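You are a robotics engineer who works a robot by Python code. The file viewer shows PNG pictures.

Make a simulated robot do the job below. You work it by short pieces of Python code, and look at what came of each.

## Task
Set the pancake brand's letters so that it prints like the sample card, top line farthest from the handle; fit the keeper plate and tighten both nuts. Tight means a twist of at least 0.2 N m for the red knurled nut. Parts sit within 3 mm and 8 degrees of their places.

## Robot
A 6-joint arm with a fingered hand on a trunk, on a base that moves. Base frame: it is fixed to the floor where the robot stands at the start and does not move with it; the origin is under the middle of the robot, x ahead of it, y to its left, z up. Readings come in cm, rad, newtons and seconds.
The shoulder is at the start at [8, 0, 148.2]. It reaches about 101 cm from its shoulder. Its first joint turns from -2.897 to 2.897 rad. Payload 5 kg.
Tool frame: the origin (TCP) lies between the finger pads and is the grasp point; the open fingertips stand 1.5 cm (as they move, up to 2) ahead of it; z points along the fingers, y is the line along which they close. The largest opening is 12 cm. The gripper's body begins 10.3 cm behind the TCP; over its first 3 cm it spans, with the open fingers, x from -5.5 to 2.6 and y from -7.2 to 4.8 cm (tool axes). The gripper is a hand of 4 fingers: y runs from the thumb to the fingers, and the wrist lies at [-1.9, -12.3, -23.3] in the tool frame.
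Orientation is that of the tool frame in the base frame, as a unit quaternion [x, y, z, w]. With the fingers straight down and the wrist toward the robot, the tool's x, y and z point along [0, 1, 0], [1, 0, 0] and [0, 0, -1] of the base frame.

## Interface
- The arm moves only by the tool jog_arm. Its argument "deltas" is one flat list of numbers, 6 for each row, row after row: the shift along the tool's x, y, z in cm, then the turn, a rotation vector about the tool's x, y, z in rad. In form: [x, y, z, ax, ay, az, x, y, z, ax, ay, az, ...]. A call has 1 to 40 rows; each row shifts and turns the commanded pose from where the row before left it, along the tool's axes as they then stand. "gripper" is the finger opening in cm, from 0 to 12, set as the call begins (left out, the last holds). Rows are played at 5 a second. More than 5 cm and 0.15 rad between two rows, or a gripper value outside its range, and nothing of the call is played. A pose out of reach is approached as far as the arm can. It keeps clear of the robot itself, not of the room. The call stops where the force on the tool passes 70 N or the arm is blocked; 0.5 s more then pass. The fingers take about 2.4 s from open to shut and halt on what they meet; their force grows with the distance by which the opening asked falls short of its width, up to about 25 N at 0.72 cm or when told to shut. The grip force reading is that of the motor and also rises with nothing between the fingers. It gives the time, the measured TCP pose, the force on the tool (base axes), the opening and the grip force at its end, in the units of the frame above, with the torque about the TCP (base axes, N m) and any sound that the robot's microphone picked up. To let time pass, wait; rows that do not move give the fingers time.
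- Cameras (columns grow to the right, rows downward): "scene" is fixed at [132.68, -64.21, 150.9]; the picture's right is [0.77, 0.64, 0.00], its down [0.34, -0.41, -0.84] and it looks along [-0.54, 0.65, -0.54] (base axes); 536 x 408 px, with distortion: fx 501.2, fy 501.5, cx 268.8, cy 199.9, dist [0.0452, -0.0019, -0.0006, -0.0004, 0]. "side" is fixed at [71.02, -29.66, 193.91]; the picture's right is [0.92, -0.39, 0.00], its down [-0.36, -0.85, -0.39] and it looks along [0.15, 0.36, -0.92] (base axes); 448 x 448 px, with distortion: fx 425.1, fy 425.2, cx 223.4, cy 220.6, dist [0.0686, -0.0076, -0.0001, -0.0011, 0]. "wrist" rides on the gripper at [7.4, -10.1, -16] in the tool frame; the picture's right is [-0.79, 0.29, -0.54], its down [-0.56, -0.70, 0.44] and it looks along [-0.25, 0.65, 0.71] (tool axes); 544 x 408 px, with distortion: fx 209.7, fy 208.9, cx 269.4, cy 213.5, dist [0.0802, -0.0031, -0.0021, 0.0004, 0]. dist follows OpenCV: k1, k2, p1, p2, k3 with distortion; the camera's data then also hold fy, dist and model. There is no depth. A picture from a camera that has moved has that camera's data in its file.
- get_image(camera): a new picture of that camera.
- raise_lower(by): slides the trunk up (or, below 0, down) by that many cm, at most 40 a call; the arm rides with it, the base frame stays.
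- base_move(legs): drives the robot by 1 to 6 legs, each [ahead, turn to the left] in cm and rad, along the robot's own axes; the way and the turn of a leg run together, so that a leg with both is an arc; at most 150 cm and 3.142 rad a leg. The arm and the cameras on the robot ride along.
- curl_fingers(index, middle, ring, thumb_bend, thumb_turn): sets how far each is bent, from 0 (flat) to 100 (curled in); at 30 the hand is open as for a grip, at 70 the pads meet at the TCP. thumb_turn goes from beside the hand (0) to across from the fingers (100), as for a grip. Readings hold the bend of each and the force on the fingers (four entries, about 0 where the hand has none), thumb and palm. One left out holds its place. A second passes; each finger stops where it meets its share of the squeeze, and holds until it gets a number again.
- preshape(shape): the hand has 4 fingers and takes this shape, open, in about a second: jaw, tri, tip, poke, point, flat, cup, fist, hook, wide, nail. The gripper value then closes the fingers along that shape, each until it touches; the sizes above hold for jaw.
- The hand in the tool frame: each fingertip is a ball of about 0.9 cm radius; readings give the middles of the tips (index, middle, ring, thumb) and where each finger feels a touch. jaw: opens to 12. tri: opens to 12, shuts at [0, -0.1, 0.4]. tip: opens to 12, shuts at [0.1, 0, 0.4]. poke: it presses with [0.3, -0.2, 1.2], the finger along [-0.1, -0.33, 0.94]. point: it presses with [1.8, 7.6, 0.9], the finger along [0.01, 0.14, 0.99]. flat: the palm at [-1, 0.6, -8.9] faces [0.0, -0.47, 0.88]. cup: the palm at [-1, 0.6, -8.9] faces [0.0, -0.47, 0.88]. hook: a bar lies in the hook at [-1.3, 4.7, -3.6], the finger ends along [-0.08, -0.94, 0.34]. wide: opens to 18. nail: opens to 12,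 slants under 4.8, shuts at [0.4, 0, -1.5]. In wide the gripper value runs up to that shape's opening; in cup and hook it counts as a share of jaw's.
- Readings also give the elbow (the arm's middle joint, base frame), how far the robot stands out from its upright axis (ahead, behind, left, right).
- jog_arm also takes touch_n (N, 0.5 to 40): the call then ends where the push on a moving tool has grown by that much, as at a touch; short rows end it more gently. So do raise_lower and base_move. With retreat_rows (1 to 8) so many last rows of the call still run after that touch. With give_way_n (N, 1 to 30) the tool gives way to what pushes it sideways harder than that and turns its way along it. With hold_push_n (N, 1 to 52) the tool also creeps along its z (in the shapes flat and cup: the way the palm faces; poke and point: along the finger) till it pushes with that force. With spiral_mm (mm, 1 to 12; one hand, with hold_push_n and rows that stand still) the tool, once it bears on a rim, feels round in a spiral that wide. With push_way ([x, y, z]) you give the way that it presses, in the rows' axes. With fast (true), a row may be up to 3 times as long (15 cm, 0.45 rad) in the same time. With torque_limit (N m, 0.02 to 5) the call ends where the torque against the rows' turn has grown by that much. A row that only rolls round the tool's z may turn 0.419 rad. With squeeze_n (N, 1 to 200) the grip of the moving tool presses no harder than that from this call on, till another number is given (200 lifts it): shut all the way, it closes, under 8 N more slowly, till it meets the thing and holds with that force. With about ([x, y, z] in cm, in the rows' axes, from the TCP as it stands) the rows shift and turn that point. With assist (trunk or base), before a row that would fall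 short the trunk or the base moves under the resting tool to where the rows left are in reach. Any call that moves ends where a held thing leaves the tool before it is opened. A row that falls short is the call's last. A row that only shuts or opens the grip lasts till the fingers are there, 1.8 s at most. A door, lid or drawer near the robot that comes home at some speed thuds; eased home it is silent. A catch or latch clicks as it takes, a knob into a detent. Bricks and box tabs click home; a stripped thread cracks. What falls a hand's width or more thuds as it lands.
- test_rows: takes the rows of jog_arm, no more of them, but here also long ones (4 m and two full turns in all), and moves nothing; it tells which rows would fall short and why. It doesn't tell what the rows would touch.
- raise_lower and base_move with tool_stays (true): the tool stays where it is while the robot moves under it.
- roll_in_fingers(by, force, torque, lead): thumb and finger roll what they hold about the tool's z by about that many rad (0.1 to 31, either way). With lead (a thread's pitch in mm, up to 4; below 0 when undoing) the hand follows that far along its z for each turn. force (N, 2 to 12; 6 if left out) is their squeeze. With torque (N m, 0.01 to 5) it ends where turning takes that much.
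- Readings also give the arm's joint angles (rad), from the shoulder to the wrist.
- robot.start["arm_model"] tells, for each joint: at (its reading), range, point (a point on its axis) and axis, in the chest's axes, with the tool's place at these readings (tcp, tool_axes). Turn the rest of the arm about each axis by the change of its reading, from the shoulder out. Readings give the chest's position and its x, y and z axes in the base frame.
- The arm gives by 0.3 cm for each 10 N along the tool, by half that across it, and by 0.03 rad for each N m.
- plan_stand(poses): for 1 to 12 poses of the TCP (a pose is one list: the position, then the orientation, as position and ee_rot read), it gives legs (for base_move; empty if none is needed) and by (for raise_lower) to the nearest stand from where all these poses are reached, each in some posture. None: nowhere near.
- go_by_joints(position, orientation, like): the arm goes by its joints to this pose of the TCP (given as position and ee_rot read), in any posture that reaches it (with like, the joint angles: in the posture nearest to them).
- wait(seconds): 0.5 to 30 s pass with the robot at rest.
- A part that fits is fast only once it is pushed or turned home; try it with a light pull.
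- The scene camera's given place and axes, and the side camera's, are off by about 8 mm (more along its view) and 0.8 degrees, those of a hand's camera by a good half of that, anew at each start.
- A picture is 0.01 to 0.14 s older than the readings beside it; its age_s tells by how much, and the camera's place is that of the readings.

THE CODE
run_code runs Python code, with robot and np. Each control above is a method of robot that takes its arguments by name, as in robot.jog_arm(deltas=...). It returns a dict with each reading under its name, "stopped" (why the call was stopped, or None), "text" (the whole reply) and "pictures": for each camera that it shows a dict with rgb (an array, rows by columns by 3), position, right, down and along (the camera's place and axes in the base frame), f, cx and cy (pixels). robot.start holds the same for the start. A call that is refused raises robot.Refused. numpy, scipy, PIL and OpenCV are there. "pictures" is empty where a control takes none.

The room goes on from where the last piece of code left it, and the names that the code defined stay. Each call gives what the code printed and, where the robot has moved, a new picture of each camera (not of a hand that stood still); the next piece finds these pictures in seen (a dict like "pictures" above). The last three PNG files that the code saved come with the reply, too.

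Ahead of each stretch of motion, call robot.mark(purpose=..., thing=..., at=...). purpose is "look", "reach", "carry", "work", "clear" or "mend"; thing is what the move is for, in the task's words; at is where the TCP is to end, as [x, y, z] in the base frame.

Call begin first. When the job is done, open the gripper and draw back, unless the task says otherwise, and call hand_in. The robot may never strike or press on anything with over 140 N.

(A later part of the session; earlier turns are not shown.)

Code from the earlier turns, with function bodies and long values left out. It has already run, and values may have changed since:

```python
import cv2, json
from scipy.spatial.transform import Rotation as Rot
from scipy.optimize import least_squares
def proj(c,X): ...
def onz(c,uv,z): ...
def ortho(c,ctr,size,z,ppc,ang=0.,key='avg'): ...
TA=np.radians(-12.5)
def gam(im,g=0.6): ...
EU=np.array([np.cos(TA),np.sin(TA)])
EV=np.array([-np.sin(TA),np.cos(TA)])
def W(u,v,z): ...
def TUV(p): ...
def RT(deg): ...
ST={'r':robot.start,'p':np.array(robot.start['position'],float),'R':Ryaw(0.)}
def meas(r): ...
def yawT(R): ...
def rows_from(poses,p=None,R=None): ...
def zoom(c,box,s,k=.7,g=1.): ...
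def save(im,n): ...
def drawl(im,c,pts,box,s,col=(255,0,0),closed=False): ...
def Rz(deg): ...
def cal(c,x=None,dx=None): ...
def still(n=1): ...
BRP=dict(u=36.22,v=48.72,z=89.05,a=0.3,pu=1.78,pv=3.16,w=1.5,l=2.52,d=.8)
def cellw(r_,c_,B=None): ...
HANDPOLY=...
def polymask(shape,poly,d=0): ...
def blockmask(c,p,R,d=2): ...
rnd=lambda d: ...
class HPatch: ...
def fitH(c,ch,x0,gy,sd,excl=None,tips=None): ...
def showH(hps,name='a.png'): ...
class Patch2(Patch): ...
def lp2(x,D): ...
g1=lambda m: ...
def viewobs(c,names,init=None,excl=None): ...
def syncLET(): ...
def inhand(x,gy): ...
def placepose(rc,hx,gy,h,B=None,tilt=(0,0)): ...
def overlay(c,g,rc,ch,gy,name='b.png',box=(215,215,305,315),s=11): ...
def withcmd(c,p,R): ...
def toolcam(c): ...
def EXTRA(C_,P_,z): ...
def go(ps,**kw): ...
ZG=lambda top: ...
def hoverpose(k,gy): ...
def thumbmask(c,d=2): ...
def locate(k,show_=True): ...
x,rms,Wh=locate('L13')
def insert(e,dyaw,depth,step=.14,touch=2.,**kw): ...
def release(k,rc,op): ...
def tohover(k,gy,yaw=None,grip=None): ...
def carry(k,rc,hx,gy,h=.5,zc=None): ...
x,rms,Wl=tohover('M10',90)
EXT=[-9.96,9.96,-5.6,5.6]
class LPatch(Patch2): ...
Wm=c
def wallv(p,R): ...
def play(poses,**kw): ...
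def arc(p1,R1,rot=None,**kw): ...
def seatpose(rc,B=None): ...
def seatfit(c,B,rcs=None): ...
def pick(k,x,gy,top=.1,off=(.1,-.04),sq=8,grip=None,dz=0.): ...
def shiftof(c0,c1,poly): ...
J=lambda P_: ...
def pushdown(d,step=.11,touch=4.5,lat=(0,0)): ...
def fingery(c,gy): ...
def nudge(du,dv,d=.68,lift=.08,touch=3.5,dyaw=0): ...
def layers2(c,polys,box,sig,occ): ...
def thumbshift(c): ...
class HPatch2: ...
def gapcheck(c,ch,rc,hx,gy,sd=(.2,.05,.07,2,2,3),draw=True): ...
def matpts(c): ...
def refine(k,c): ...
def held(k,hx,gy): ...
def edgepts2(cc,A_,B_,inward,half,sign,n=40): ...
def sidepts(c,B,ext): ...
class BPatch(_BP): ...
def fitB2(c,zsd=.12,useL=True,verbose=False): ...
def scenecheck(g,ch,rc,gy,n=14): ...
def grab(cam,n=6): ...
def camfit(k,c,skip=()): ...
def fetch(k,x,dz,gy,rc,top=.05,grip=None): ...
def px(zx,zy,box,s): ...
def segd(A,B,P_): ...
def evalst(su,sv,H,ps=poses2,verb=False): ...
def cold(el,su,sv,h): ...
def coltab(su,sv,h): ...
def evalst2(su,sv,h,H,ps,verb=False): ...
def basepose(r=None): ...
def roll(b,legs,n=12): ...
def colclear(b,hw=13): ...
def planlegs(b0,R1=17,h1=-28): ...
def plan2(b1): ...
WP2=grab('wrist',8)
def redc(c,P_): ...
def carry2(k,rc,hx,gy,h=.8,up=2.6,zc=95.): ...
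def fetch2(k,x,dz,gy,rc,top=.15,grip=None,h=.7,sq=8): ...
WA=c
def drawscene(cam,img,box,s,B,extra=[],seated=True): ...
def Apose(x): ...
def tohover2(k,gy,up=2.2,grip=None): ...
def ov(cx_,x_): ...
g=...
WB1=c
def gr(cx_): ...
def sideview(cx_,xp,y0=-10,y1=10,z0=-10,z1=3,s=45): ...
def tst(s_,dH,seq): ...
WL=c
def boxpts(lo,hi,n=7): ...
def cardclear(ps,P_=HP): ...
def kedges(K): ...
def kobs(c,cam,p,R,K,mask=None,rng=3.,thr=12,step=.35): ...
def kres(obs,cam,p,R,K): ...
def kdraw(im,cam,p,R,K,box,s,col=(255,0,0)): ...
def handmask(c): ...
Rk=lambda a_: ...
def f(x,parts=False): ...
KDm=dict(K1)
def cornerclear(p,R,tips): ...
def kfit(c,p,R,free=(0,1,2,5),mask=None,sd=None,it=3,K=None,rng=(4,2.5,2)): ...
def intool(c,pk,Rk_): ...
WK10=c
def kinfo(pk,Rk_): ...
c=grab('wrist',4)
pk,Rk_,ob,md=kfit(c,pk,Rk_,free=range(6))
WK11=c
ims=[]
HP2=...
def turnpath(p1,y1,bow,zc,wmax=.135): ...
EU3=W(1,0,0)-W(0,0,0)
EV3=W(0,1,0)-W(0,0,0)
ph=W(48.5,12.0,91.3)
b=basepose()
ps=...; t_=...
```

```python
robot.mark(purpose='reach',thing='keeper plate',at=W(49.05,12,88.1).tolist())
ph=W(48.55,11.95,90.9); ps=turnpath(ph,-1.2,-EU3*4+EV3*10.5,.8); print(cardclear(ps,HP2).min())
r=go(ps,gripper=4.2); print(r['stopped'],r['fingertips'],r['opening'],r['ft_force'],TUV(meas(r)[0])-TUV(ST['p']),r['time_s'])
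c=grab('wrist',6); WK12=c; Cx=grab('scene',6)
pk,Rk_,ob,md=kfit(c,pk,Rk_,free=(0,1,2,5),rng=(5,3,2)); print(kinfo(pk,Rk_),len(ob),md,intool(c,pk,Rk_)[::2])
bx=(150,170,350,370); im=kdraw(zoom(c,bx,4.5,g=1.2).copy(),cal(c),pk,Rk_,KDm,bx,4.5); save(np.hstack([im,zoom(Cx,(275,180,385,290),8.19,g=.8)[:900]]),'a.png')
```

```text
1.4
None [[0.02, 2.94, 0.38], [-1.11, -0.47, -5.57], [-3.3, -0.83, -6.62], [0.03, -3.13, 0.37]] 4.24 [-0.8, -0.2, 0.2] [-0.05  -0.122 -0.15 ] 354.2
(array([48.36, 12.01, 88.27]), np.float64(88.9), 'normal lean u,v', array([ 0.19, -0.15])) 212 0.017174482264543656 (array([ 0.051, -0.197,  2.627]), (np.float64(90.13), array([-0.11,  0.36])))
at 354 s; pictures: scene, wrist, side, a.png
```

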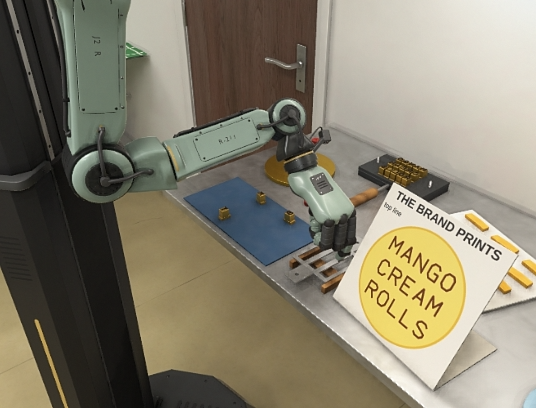

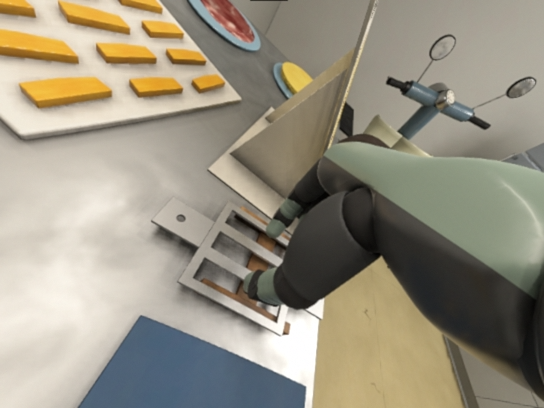

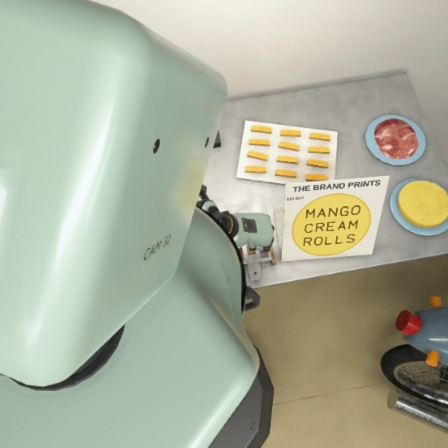

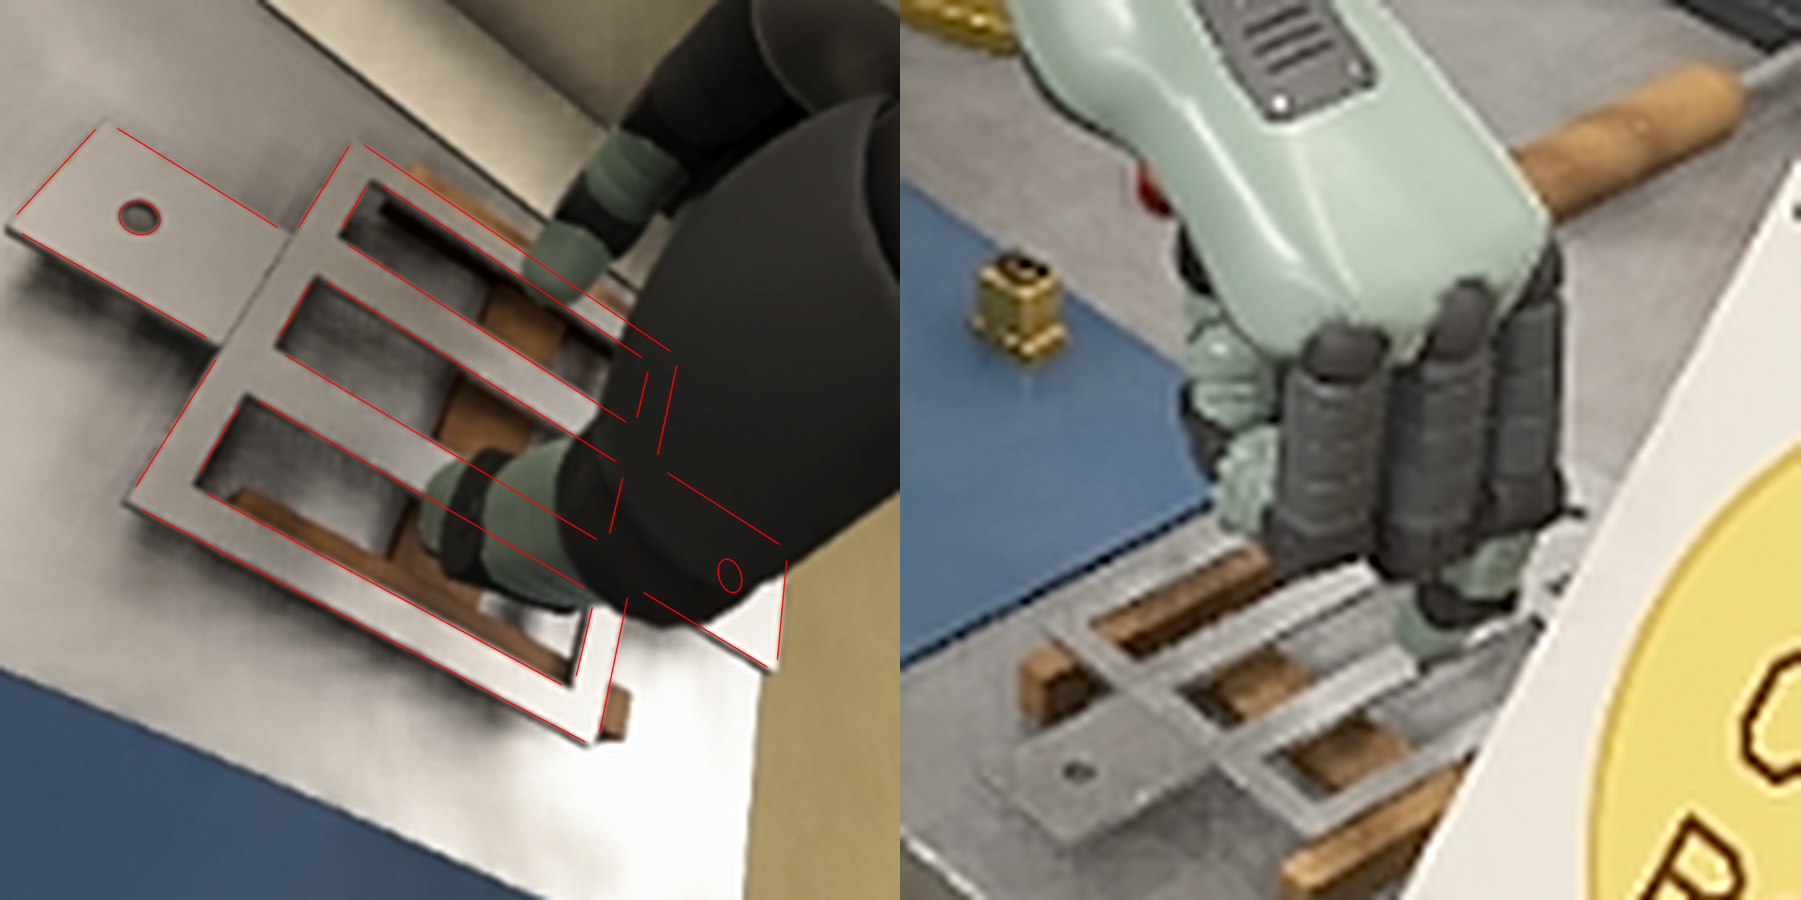

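```python
ims=[]
for cx_,pk_ in((WK12,pk),(WK11,W(48.44,11.97,88.25))):
    im=ortho(cal(cx_),pk_,(13,13),pk_[2]-.3,68,TA); im=np.ascontiguousarray(gam(im,1.0))
    for i in np.arange(-6,6.1,.5): x_=int((6.5+i)*68); cv2.line(im,(x_,0),(x_,884 if i in(-3.5,5.5,4.5) else 14),(255,0,0),1); cv2.putText(im,'%.1f'%i,(x_-14,28+12*(int(i*2)%2)),0,.4,(255,0,0),1)
    for j in range(-6,7): y_=int((6.5-j)*68); cv2.line(im,(0,y_),(12,y_),(255,0,0),1); cv2.putText(im,str(j),(14,y_+4),0,.4,(255,0,0),1)
    ims.append(im)
save(np.hstack(ims),'a.png')
```

```text
at 354 s; pictures: a.png
```

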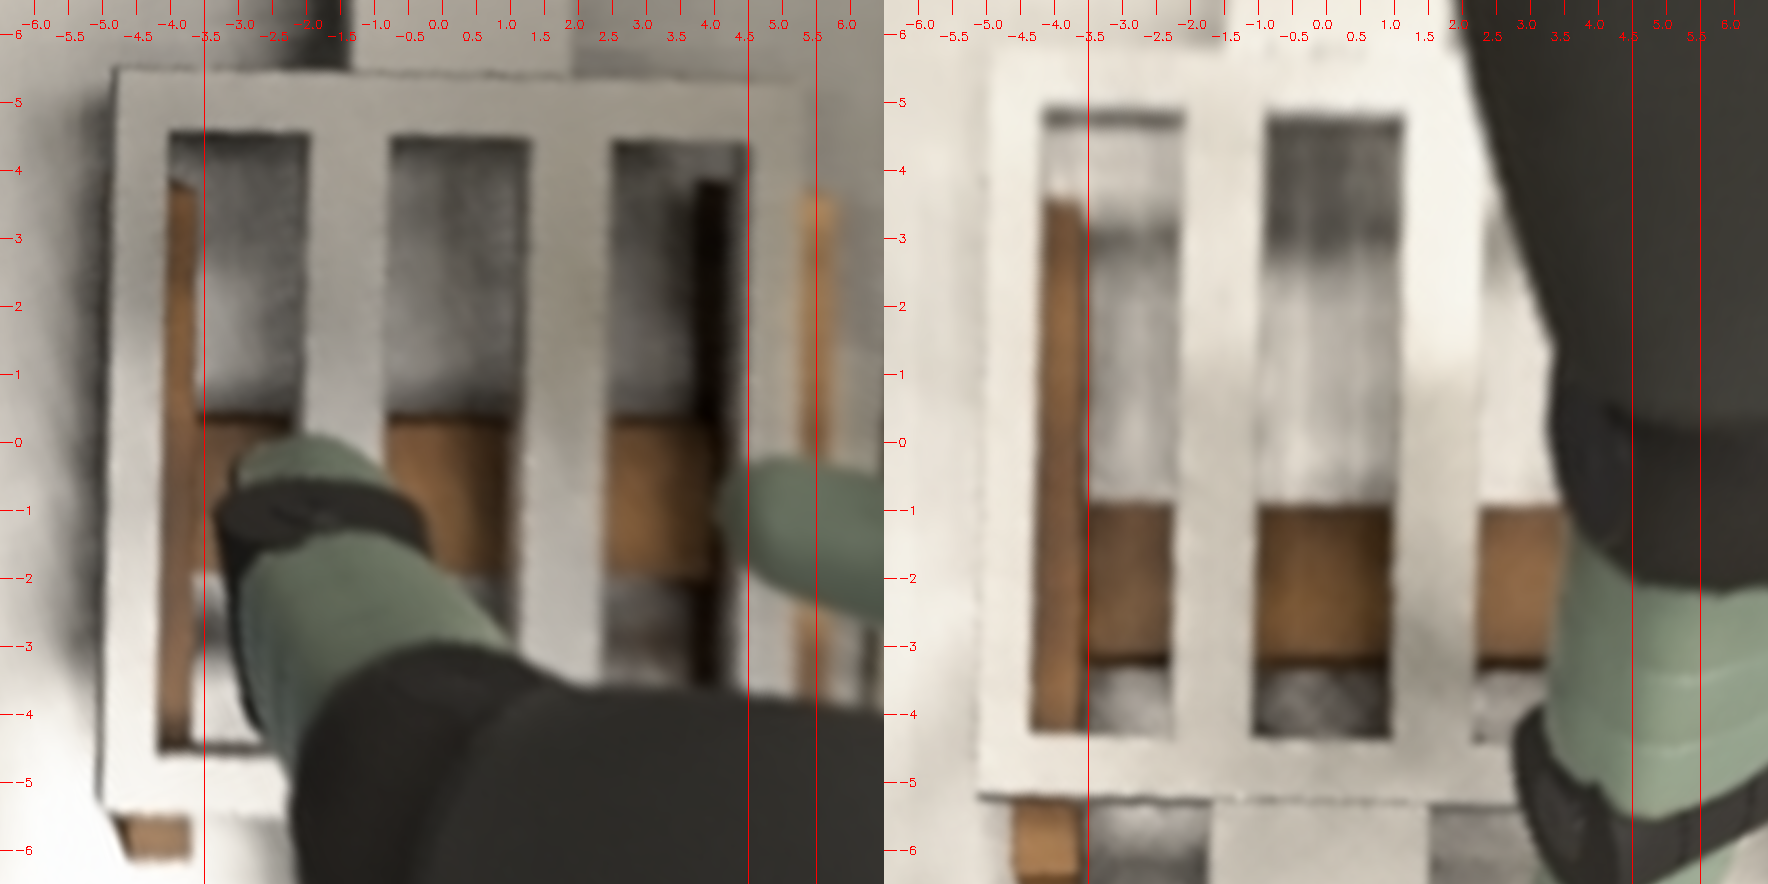

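```python
p0,R0=ST['p'].copy(),ST['R'].copy(); zt=pk[2]; R1=RT(-.9)
ps=[(np.r_[(p0+EU3*du+EV3*.02)[:2],zt+dz_],R1) for dz_,du in((1.8,0),(1.2,0),(.82,.02),(.62,.2),(.42,.4),(.22,.48),(.06,.48),(-.08,.48))]
robot.mark(purpose='reach',thing='keeper plate',at=ps[-1][0].tolist())
r=go(ps,touch_n=4); print(r['stopped'],r['fingertips'],r['finger forces'],r.get('touch'),r['opening'],r['ft_force'],TUV(meas(r)[0]),TUV(ST['p']),r['time_s'])
c=grab('wrist',5); WK13=c; Cx=grab('scene',5)
pk,Rk_,ob,md=kfit(c,pk+EU3*.5,Rk_,free=range(6),sd=[9,9,9,3,3,9],rng=(5,3,2)); print(kinfo(pk,Rk_),len(ob),md,intool(c,pk,Rk_)[::2])
bx=(150,170,350,370); im=kdraw(zoom(c,bx,4.5,g=1.2).copy(),cal(c),pk,Rk_,KDm,bx,4.5); save(np.hstack([im,zoom(Cx,(275,190,385,300),8.19,g=.8)[:900]]),'a.png')
```

```text
None [[0.11, 2.74, 0.42], [-1.09, -0.41, -5.97], [-3.37, -0.78, -6.94], [-0.1, -3.06, 0.32]] [6.0, 0.1, 0.0, 0.0, 6.9, 0.1] [[0.07, 2.21, 0.41], None, None, [0.02, -2.22, 0.27]] 4.21 [-1.6, -0.7, 1.2] [49.029 11.843 88.22 ] [49.03  11.97  88.193] 356.5
(array([48.95, 12.  , 88.18]), np.float64(89.0), 'normal lean u,v', array([-0.44,  0.15])) 162 0.01231165155802838 (array([ 0.033, -0.082,  0.009]), (np.float64(89.99), array([-0.04, -0.29])))
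at 356 s; pictures: scene, wrist, side, a.png
```

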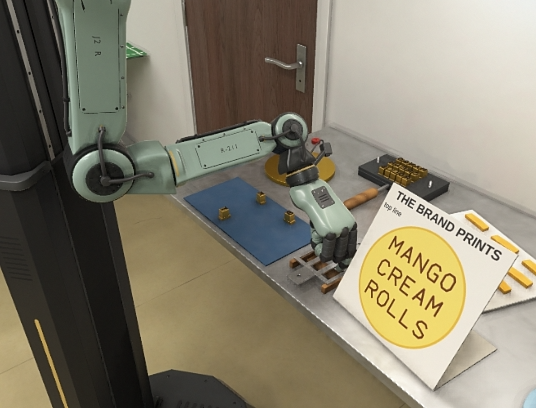

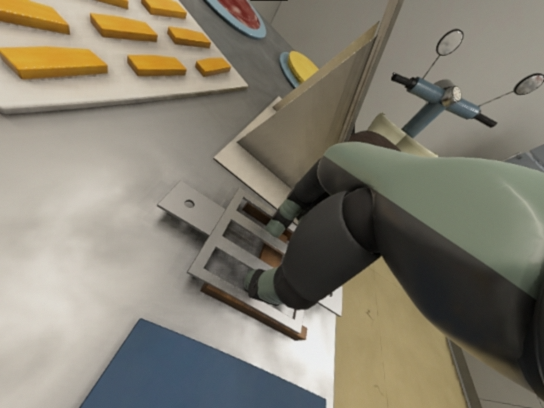

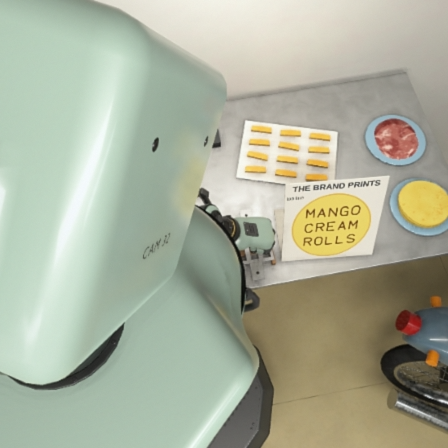

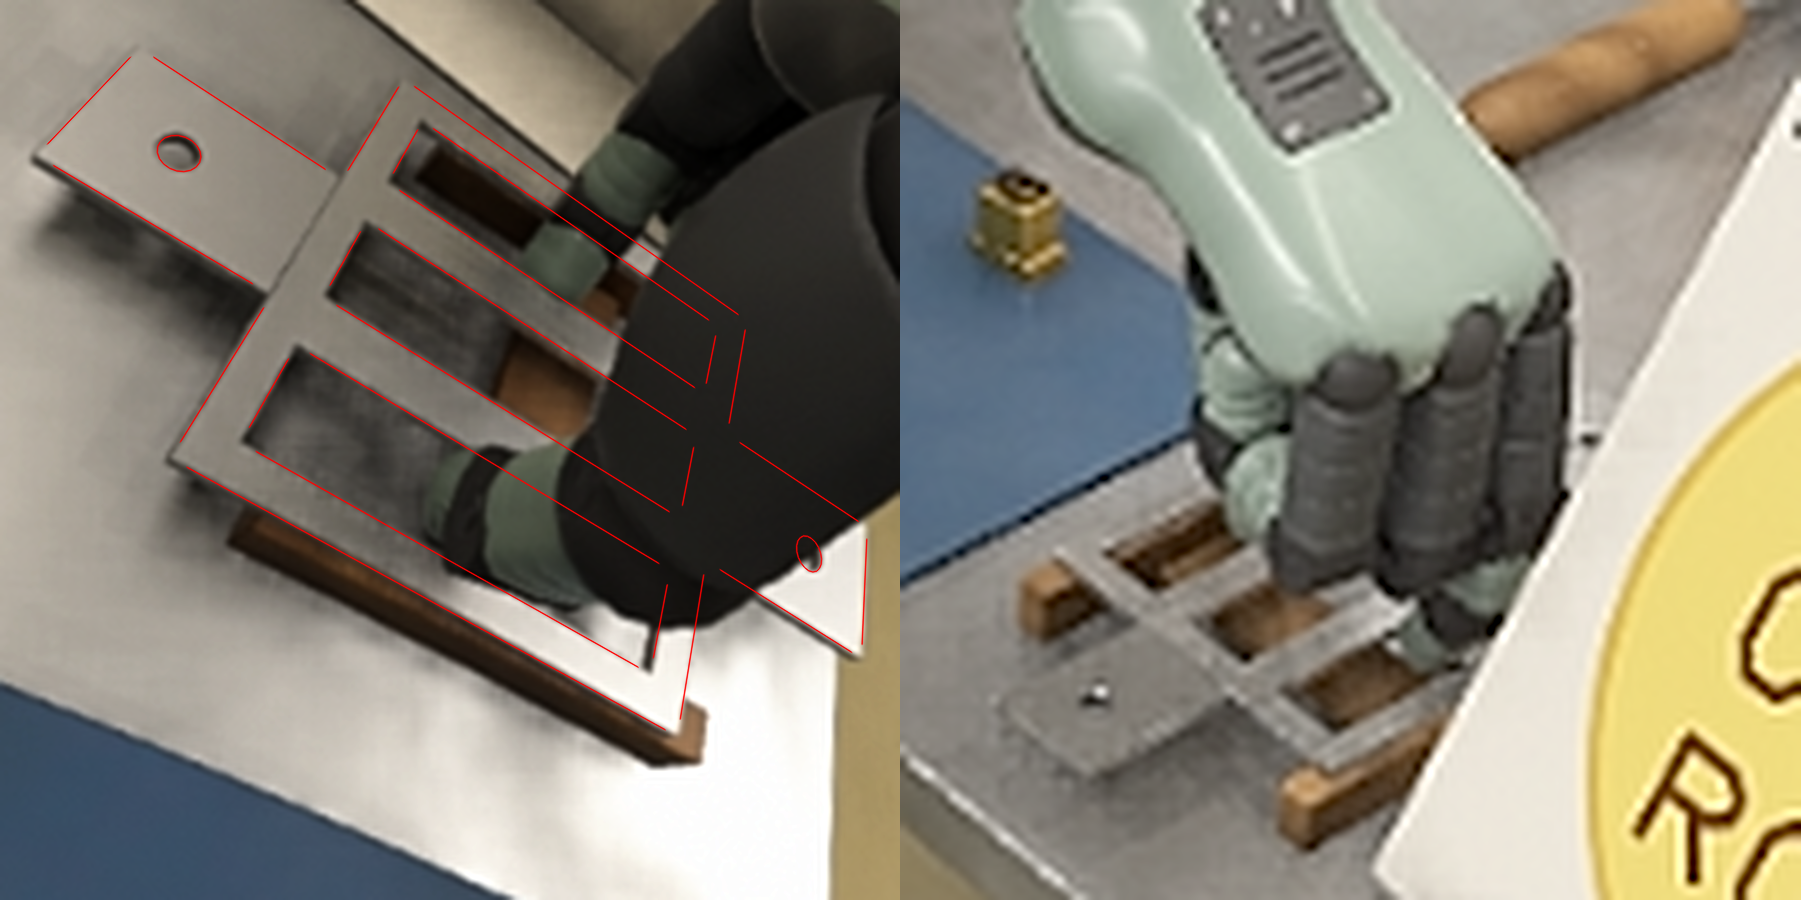

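```python
p0=ST['p'].copy(); R=ST['R']
r=play([(p0-[0,0,.12],R),(p0-[0,0,.22],R)]); print(r['fingertips'][::3],r['finger forces'],r.get('touch'),r['ft_force'],TUV(meas(r)[0]))
r=play(still(),gripper=0,squeeze_n=8); print(r['fingertips'][::3],r['finger forces'],r.get('touch'),r['ft_force'],r['time_s'])
robot.mark(purpose='carry',thing='keeper plate',at=(cellw(1,2)+[0,0,2.8]).tolist())
p0=ST['p'].copy(); r=play([(p0+[0,0,t],R) for t in(.3,.8,1.3)])
print(r['stopped'],r['fingertips'][::3],r['finger forces'],r.get('touch'),r['opening'],r['ft_force'],r['moment'],r['time_s'])
pl0,Rl0,inf=intool(WK13,pk,Rk_)
c=grab('wrist',3); WK14=c; Cx=grab('scene',2); p,R=c['cmd']; pk,Rk_,ob,md=kfit(c,p+R@pl0,R@Rl0,free=range(6),rng=(5,3,2,2),it=4); pl,Rl,inf=intool(c,pk,Rk_); print(TUV(pk),pl,inf,len(ob),md)
im=kdraw(zoom(c,bx,4.5,g=1.2).copy(),cal(c),pk,Rk_,KDm,bx,4.5); save(np.hstack([im,zoom(Cx,(275,190,385,300),8.19,g=.8)[:900]]),'a.png')
```

```text
[[-0.09, 3.01, 0.56], [-0.02, -2.97, 0.37]] [0.8, 0.0, 0.0, 0.0, 6.3, 0.0] [[-0.02, 2.19, 0.53], None, None, [-0.11, -3.04, 0.83]] [-0.3, -0.2, 5.4] [48.957 11.796 88.08 ]
[[0.0, 2.76, 0.46], [-0.06, -2.96, 0.31]] [9.5, 0.1, 0.1, 0.0, 8.4, 0.1] [[0.04, 2.43, 0.66], None, None, [0.0, -2.36, 0.49]] [-1.3, 0.3, 4.4] 358.3
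None [[0.0, 2.76, 0.46], [-0.06, -2.96, 0.31]] [6.2, 0.0, 0.1, 0.1, 6.1, 0.1] [[0.0, 2.27, 0.53], None, None, [0.03, -2.17, 0.35]] 3.97 [0.1, 0.0, -2.2] [-0.01, -0.01, -0.02] 359.4
[48.955 11.972 89.276] [ 0.    -0.075 -0.003] (np.float64(89.73), array([-0.09,  0.32])) 162 0.013218634074930291
at 359 s; pictures: scene, wrist, side, a.png
```

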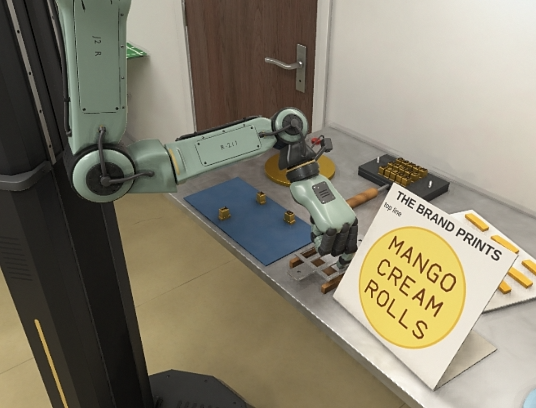

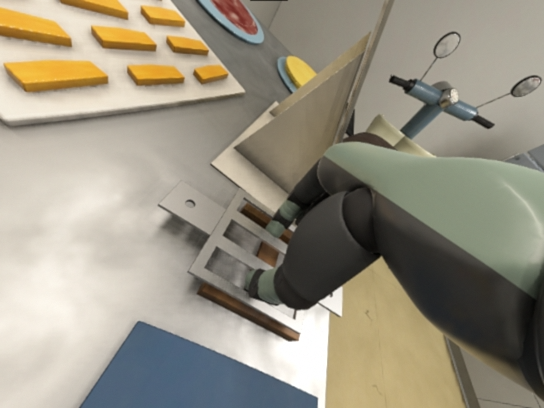

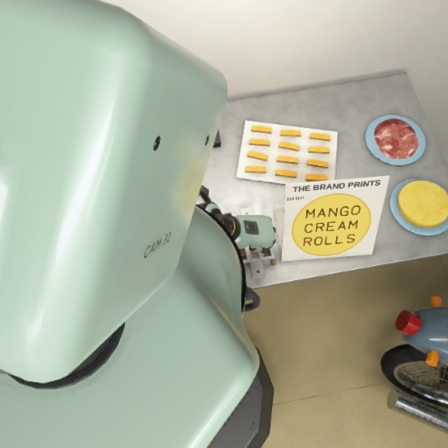

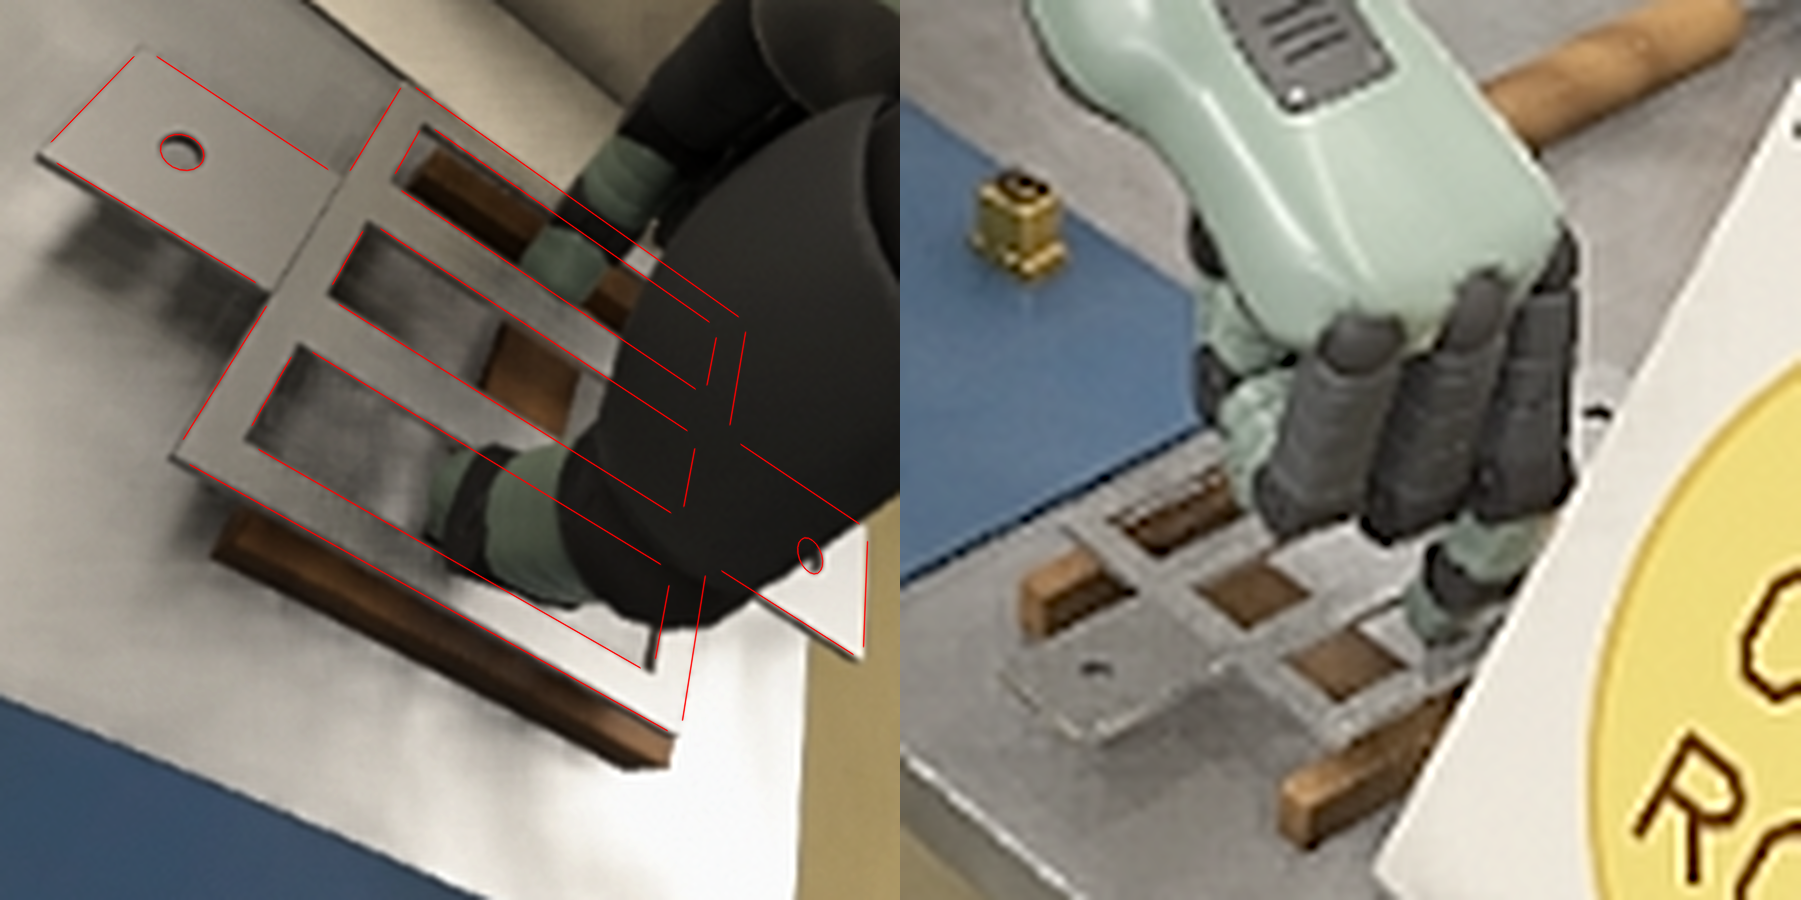

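```python
r=play(still(),gripper=0,squeeze_n=12); print(r['stopped'],r['fingertips'][::3],r['finger forces'],r.get('touch'),r['opening'],r['ft_force'],r['time_s'])
c1=grab('wrist',2)
r=robot.wait(seconds=2); ST['r']=r; print(r['stopped'],r['fingertips'][::3],r['finger forces'],r.get('touch'),r['opening'],r['ft_force'],r['moment'],r['time_s'])
c2=grab('wrist',2)
for c in (c1,c2):
    p,R=c['cmd']; pk,Rk_,ob,md=kfit(c,p+R@pl,R@Rl,free=range(6),rng=(4,2,2),it=3); pl,Rl,inf=intool(c,pk,Rk_); print(TUV(pk),pl,inf,len(ob),md)
```

```text
None [[0.0, 2.76, 0.46], [0.05, -2.87, 0.27]] [10.7, 0.0, 0.0, 0.0, 10.7, 0.0] [[0.01, 2.15, 0.46], None, None, [-0.04, -2.08, 0.3]] 3.88 [0.1, -0.2, -2.4] 360.0
None [[0.0, 2.76, 0.46], [0.05, -2.87, 0.27]] [10.8, 0.1, 0.0, 0.1, 10.9, 0.0] [[-0.08, 2.22, 0.47], None, None, [0.0, -2.12, 0.29]] 3.84 [-0.3, 0.8, -1.9] [0.0, 0.0, 0.0] 362.0
[48.99  11.973 89.278] [ 0.002 -0.04  -0.005] (np.float64(89.74), array([0.06, 0.24])) 160 0.014600151474644107
[49.011 11.969 89.259] [-0.002 -0.019  0.014] (np.float64(89.69), array([0.19, 0.18])) 164 0.014940526995067316
at 362 s; pictures: scene, wrist, side
```

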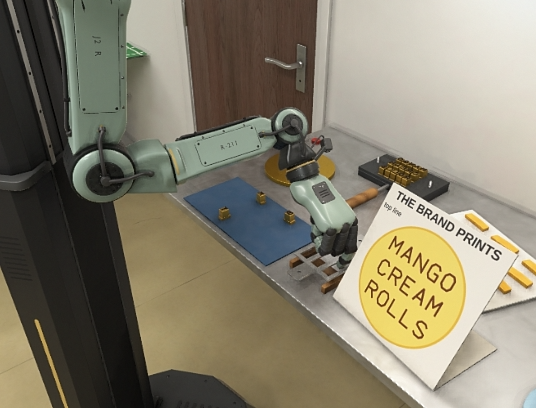

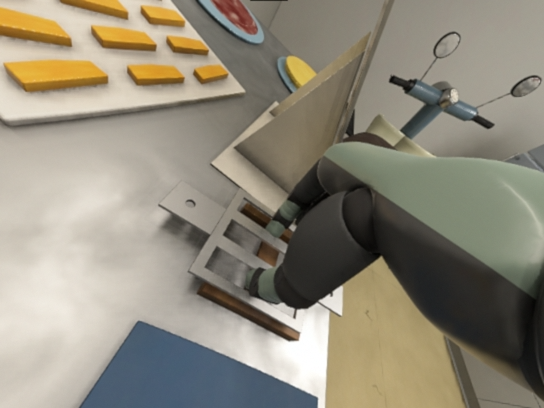

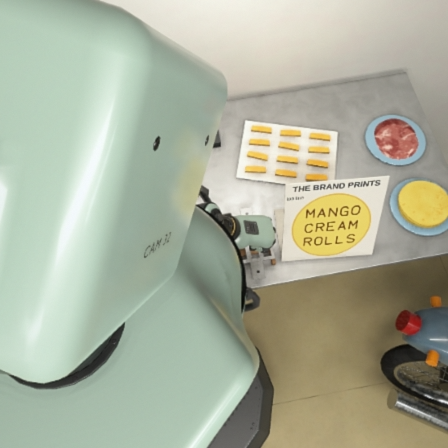

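```python
Rt=Rk(180.4)@Rl.T; y1=yawT(Rt); pt=cellw(1,2)+[0,0,3.65]-Rt@np.r_[pl[:2],0]; print(y1,TUV(pt),Rt[2])
p0,R0=ST['p'].copy(),ST['R'].copy(); y0=yawT(R0); n=21
w=np.minimum(np.minimum((np.arange(n)+.5)/4,(n-np.arange(n)-.3)/5),1); t=np.cumsum(w)/w.sum(); ss=lambda x:np.clip(x,0,1)**2*(3-2*np.clip(x,0,1))
res1=Rot.from_matrix(RT(y1).T@Rt).as_rotvec()
ps=[]
for a_ in t:
    xy=p0+(pt-p0)*a_-EU3*1.5*np.sin(np.pi*a_**.6); zc=94.0; z=p0[2]+(zc-p0[2])*np.sin(np.clip(a_/.3,0,1)*np.pi/2)**.8+(pt[2]-zc)*ss((a_-.8)/.2)
    b_=np.clip((a_-.06)/.94,0,1); b_=.6*b_+.4*ss(b_); ps.append((np.r_[xy[:2],z],RT(y0+(y1-y0)*b_)@Rot.from_rotvec(res1*b_).as_matrix()))
KP=np.vstack([boxpts((-5.4,-5,0),(5.4,5,.5),8),boxpts((-10,-1.6,0),(10,1.6,.5),9)])
print(cardclear(ps,HP2),cardclear(ps,KP)); rw=np.array(rows_from(ps)).reshape(-1,6); print(np.linalg.norm(rw[:,:3],axis=1).round(1),np.linalg.norm(rw[:,3:],axis=1).round(2)); print([TUV(p).round(1).tolist() for p,R in ps[:5]+ps[-6:]])
ok=cardclear(ps,HP2).min()>.85 and cardclear(ps,KP).min()>1.5 and np.linalg.norm(rw[:,3:],axis=1).max()<.15
if ok:
    robot.mark(purpose='carry',thing='keeper plate',at=(pt-[0,0,.6]).tolist())
    r=go(ps); print(r['stopped'],r['fingertips'][::3],r['finger forces'],r.get('touch'),r['opening'],r['ft_force'],r['time_s'],TUV(meas(r)[0])-TUV(ST['p']))
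    c=grab('wrist',4); WK15=c; Cx=grab('scene',4); CK15=Cx
    p,R=c['cmd']; hm=polymask((408,544),HANDPOLY,2)|thumbmask(c); pk,Rk_,ob,md=kfit(c,p+R@pl,R@Rl,free=range(6),rng=(4,2,2),mask=hm); pl,Rl,inf=intool(c,pk,Rk_); print(kinfo(pk,Rk_),pl,inf,len(ob),md)
    bx=(150,170,350,370); im=zoom(c,bx,4.5,g=.9); save(np.hstack([im,kdraw(im.copy(),cal(c),pk,Rk_,KDm,bx,4.5)]),'a.png'); save(zoom(Cx,(355,130,455,205),12,g=.8),'b.png')
```

```text
90.70854195599728 [36.453 49.305 92.424] [ 0.003  0.003 -1.   ]
[ 1.3  1.9  2.9  4.   5.3  5.9  6.6  8.  10.3 13.  14.6 16.1 17.1 17.5 17.2 16.6 16.4 16.7 17.2 17.7 17.9] [ 2.3  2.9  3.8  4.8  6.3  7.9  8.5  9.7 11.3 13.4 15.3 17.3 19.6 22.1 24.7 27.4 29.9 31.7 33.  33.7 34. ]
[0.6 1.3 1.9 2.4 2.6 2.5 2.4 2.4 2.3 2.3 2.3 2.3 2.3 2.3 2.3 2.3 2.2 1.8 1.3 0.8 0.3] [0.   0.   0.01 0.06 0.08 0.09 0.1  0.11 0.12 0.12 0.12 0.12 0.12 0.12 0.11 0.1  0.09 0.06 0.04 0.02 0.01]
[[48.7, 12.2, 89.6], [48.1, 13.1, 90.3], [47.3, 14.5, 91.3], [46.4, 16.4, 92.4], [45.4, 18.7, 93.3], [38.0, 43.3, 93.8], [37.5, 45.4, 93.3], [37.0, 47.0, 92.8], [36.7, 48.2, 92.5], [36.5, 49.0, 92.4], [36.5, 49.3, 92.4]]
None [[0.0, 2.76, 0.46], [0.05, -2.87, 0.27]] [14.4, 0.0, 0.0, 0.0, 12.1, 0.1] [[-0.07, 2.3, 0.54], None, None, [-0.03, -2.18, 0.29]] 3.78 [0.3, -1.3, -0.1] 366.7 [ 0.108 -0.074 -0.404]
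(array([36.43, 49.19, 92.43]), np.float64(180.63), 'normal lean u,v', array([-0.01,  0.08])) [ 0.025 -0.111 -0.002] (np.float64(90.08), array([ 0.02, -0.06])) 167 0.02270485745855133
at 368 s; pictures: scene, wrist, side, a.png, b.png
```

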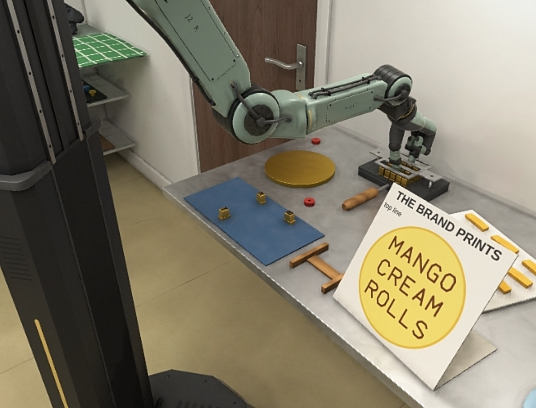

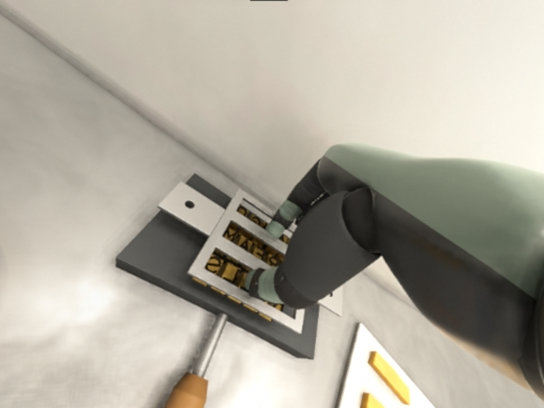

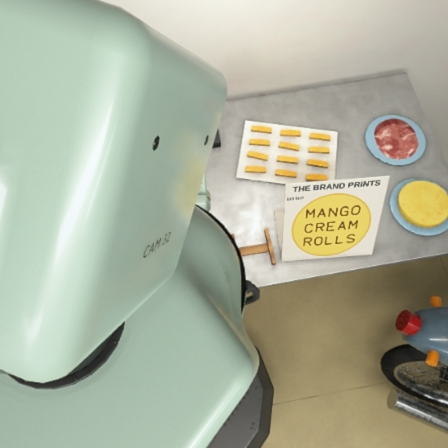

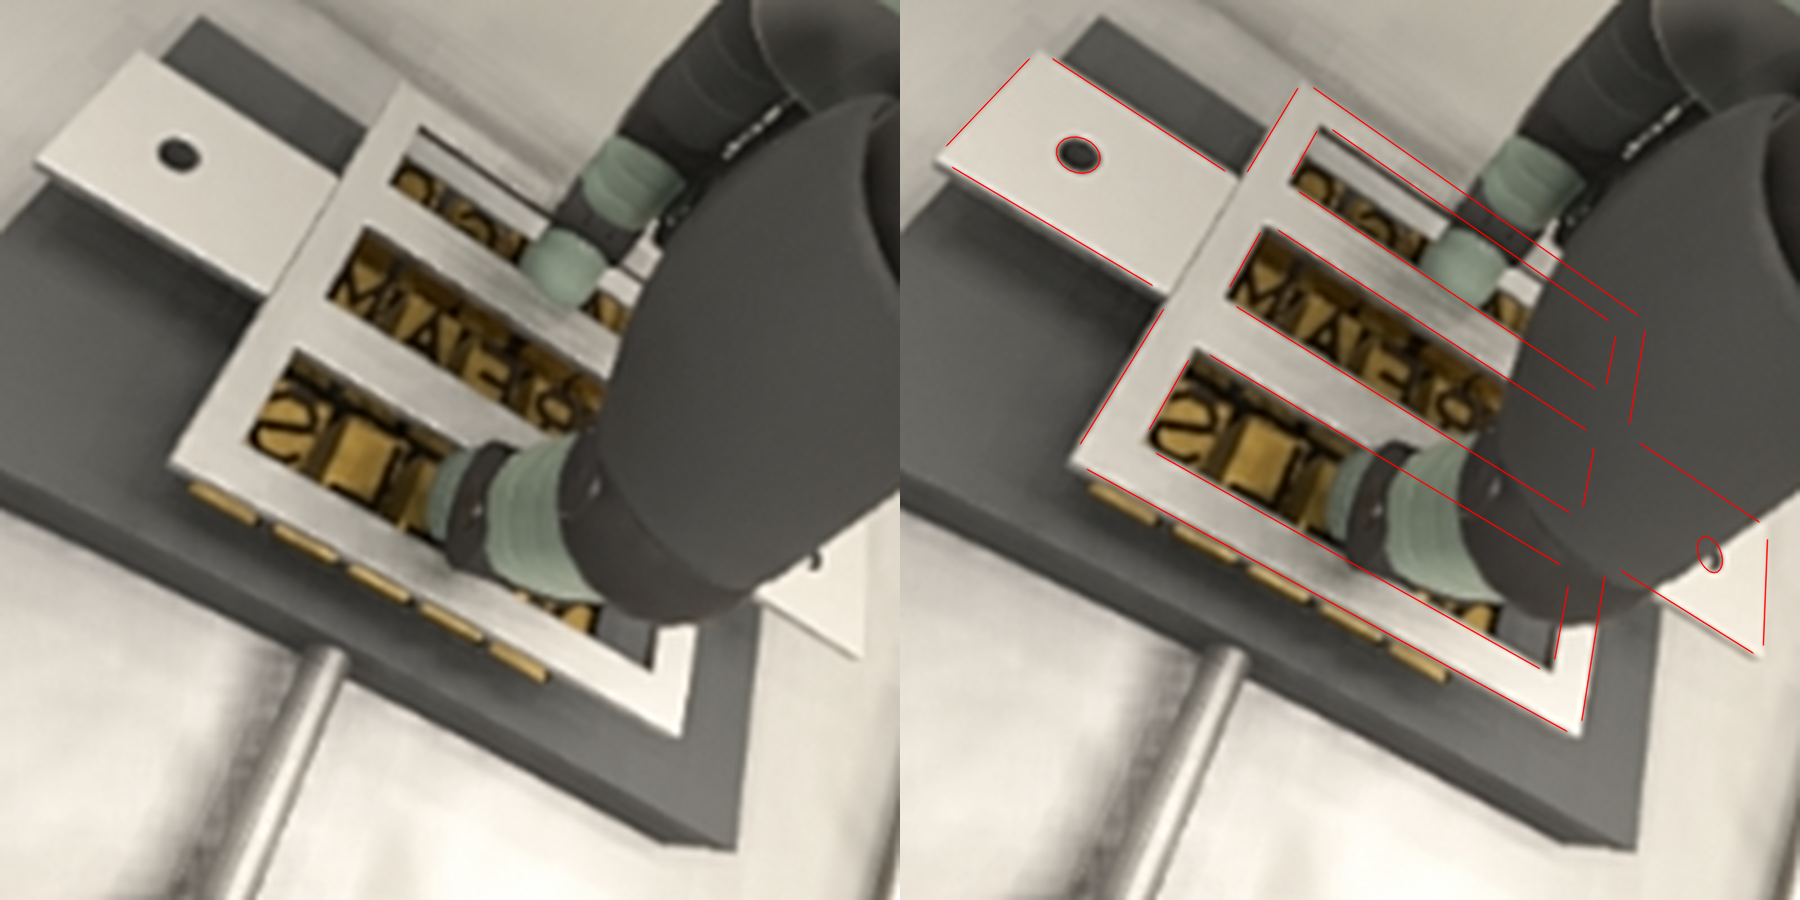

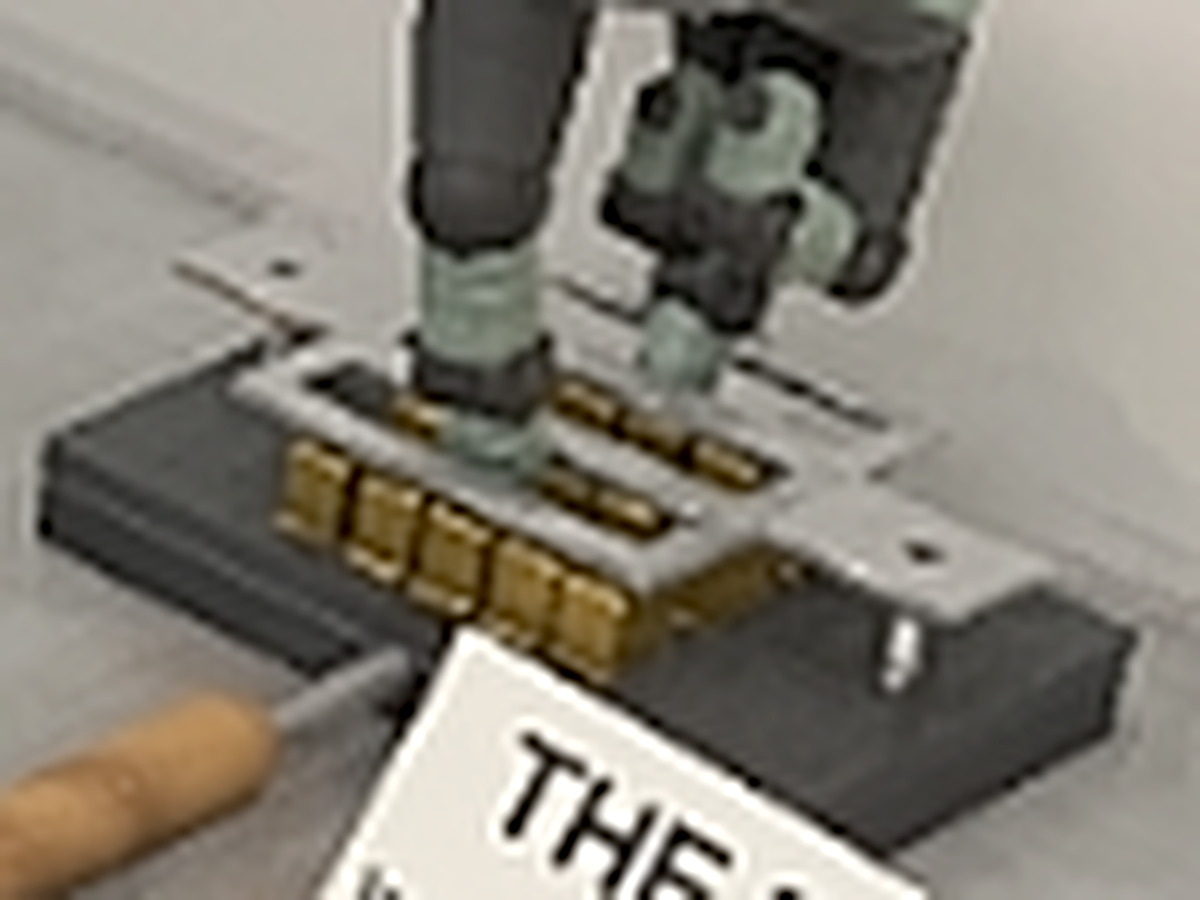

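```python
def kmask(cam,p,R,d=3):
    m=np.zeros((408,544),bool)
    for hx_,hy_ in((KDm['b'],KDm['a']),(KDm['te'],KDm['tw'])):
        P_=np.array([(x_*hx_,y_*hy_,z_) for x_ in np.linspace(-1,1,7) for y_ in np.linspace(-1,1,5) for z_ in(0,-.3)]); m|=polymask((408,544),cv2.convexHull(proj(cam,p+P_@R.T).astype(np.float32))[:,0],d)
    return m
def fitB3(c,mask=None,B=None,ref=None,verbose=True):
    cc=cal(c); B=dict(B or BRP); ks=['u','v','z','a']
    for rep in range(3):
        sp=sidepts(c,B,EXT)
        if mask is not None:
            sp={k:(E[~mask[E[:,1].astype(int),E[:,0].astype(int)]],dz_,w) for k,(E,dz_,w) in sp.items()}; sp={k:v for k,v in sp.items() if len(v[0])>1}
        def parts(x):
            B2={**B,**dict(zip(ks,x))}; Rb=Rz(90+B2['a'])
            return {s_:((onz(cc,E,B2['z']+dzz)-cellw(1,2,B2))@Rb)[:,0 if s_ in'LR' else 1]-EXT['LRNF'.index(s_)] for s_,(E,dzz,w) in sp.items()}
        s=least_squares(lambda x:np.concatenate(list(parts(x).values())),[B[k] for k in ks],loss='soft_l1',f_scale=.02); B.update(zip(ks,s.x))
    if verbose: print({k:round(float(B[k]),3) for k in ks},{k:(len(v),round(float(np.median(v)),3),round(float(np.std(v)),3)) for k,v in parts(s.x).items()})
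    return B,sp
for cx_ in (WA,WB1): Bf=fitB2(cx_)[0]; print('full',{k:round(float(Bf[k]),3) for k in 'uvza'}); fitB3(cx_,B=Bf)
def koff(c,pk,Rk_,B=None):
    Bk,sp=fitB3(c,kmask(cal(c),pk,Rk_)|handmask(c),B); Rb=Rz(90+Bk['a']); o=cellw(1,2,Bk); e=Rb.T@(pk-o); h=[Rb.T@(pk+Rk_@[s_*8.2,0,-.3]-o) for s_ in(1,-1)]; h=sorted(h,key=lambda a_:a_[0])
    print('centre top',e,'left hole',h[0]+[8.2,0,0],'right hole',h[1]-[8.2,0,0]); return Bk,sp,e,h
c=WK15; Bk,sp,e,h=koff(c,pk,Rk_,{**BRP,'z':89.15})
bx=(100,160,360,380); im=kdraw(zoom(c,bx,4.5,g=.8).copy(),cal(c),pk,Rk_,KDm,bx,4.5); Rb=Rz(90+Bk['a']); o=cellw(1,2,Bk)
drawl(im,cal(c),o+np.array([(-9.96,-5.6,0),(9.96,-5.6,0),(9.96,5.6,0),(-9.96,5.6,0)])@Rb.T,np.array(bx[:2]),4.5,(0,255,0),True)
for j in range(5): drawl(im,cal(c),cellw(2,j,Bk)+np.array([(-.71,-1.2,-.08),(.71,-1.2,-.08)])@Rb.T,np.array(bx[:2]),4.5,(0,200,255),False)
for k,(E,_,_) in sp.items():
    for q in E: cv2.circle(im,tuple(((q-bx[:2]+.5)*4.5).astype(int)),2,(0,0,255),-1)
save(im,'a.png')
```

```text
full {'u': 36.445, 'v': 49.279, 'z': 88.935, 'a': 0.489}
{'u': 36.449, 'v': 49.279, 'z': 88.939, 'a': 0.447} {'L': (40, -0.004, 0.005), 'R': (19, 0.007, 0.01), 'N': (34, 0.008, 0.008), 'F': (14, -0.02, 0.006)}
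full {'u': 36.458, 'v': 49.36, 'z': 88.553, 'a': 0.403}
{'u': 36.458, 'v': 49.364, 'z': 88.549, 'a': 0.385} {'L': (40, -0.003, 0.006), 'R': (16, 0.006, 0.01), 'N': (35, 0.005, 0.009), 'F': (10, -0.023, 0.007)}
{'u': 36.28, 'v': 49.435, 'z': 89.248, 'a': 0.495} {'L': (23, -0.005, 0.006), 'R': (17, 0.004, 0.007), 'N': (35, 0.001, 0.01), 'F': (9, -0.011, 0.004)}
centre top [ 0.147 -0.243  3.178] left hole [ 0.147 -0.264  2.877] right hole [ 0.147 -0.224  2.88 ]
at 368 s; pictures: a.png
```

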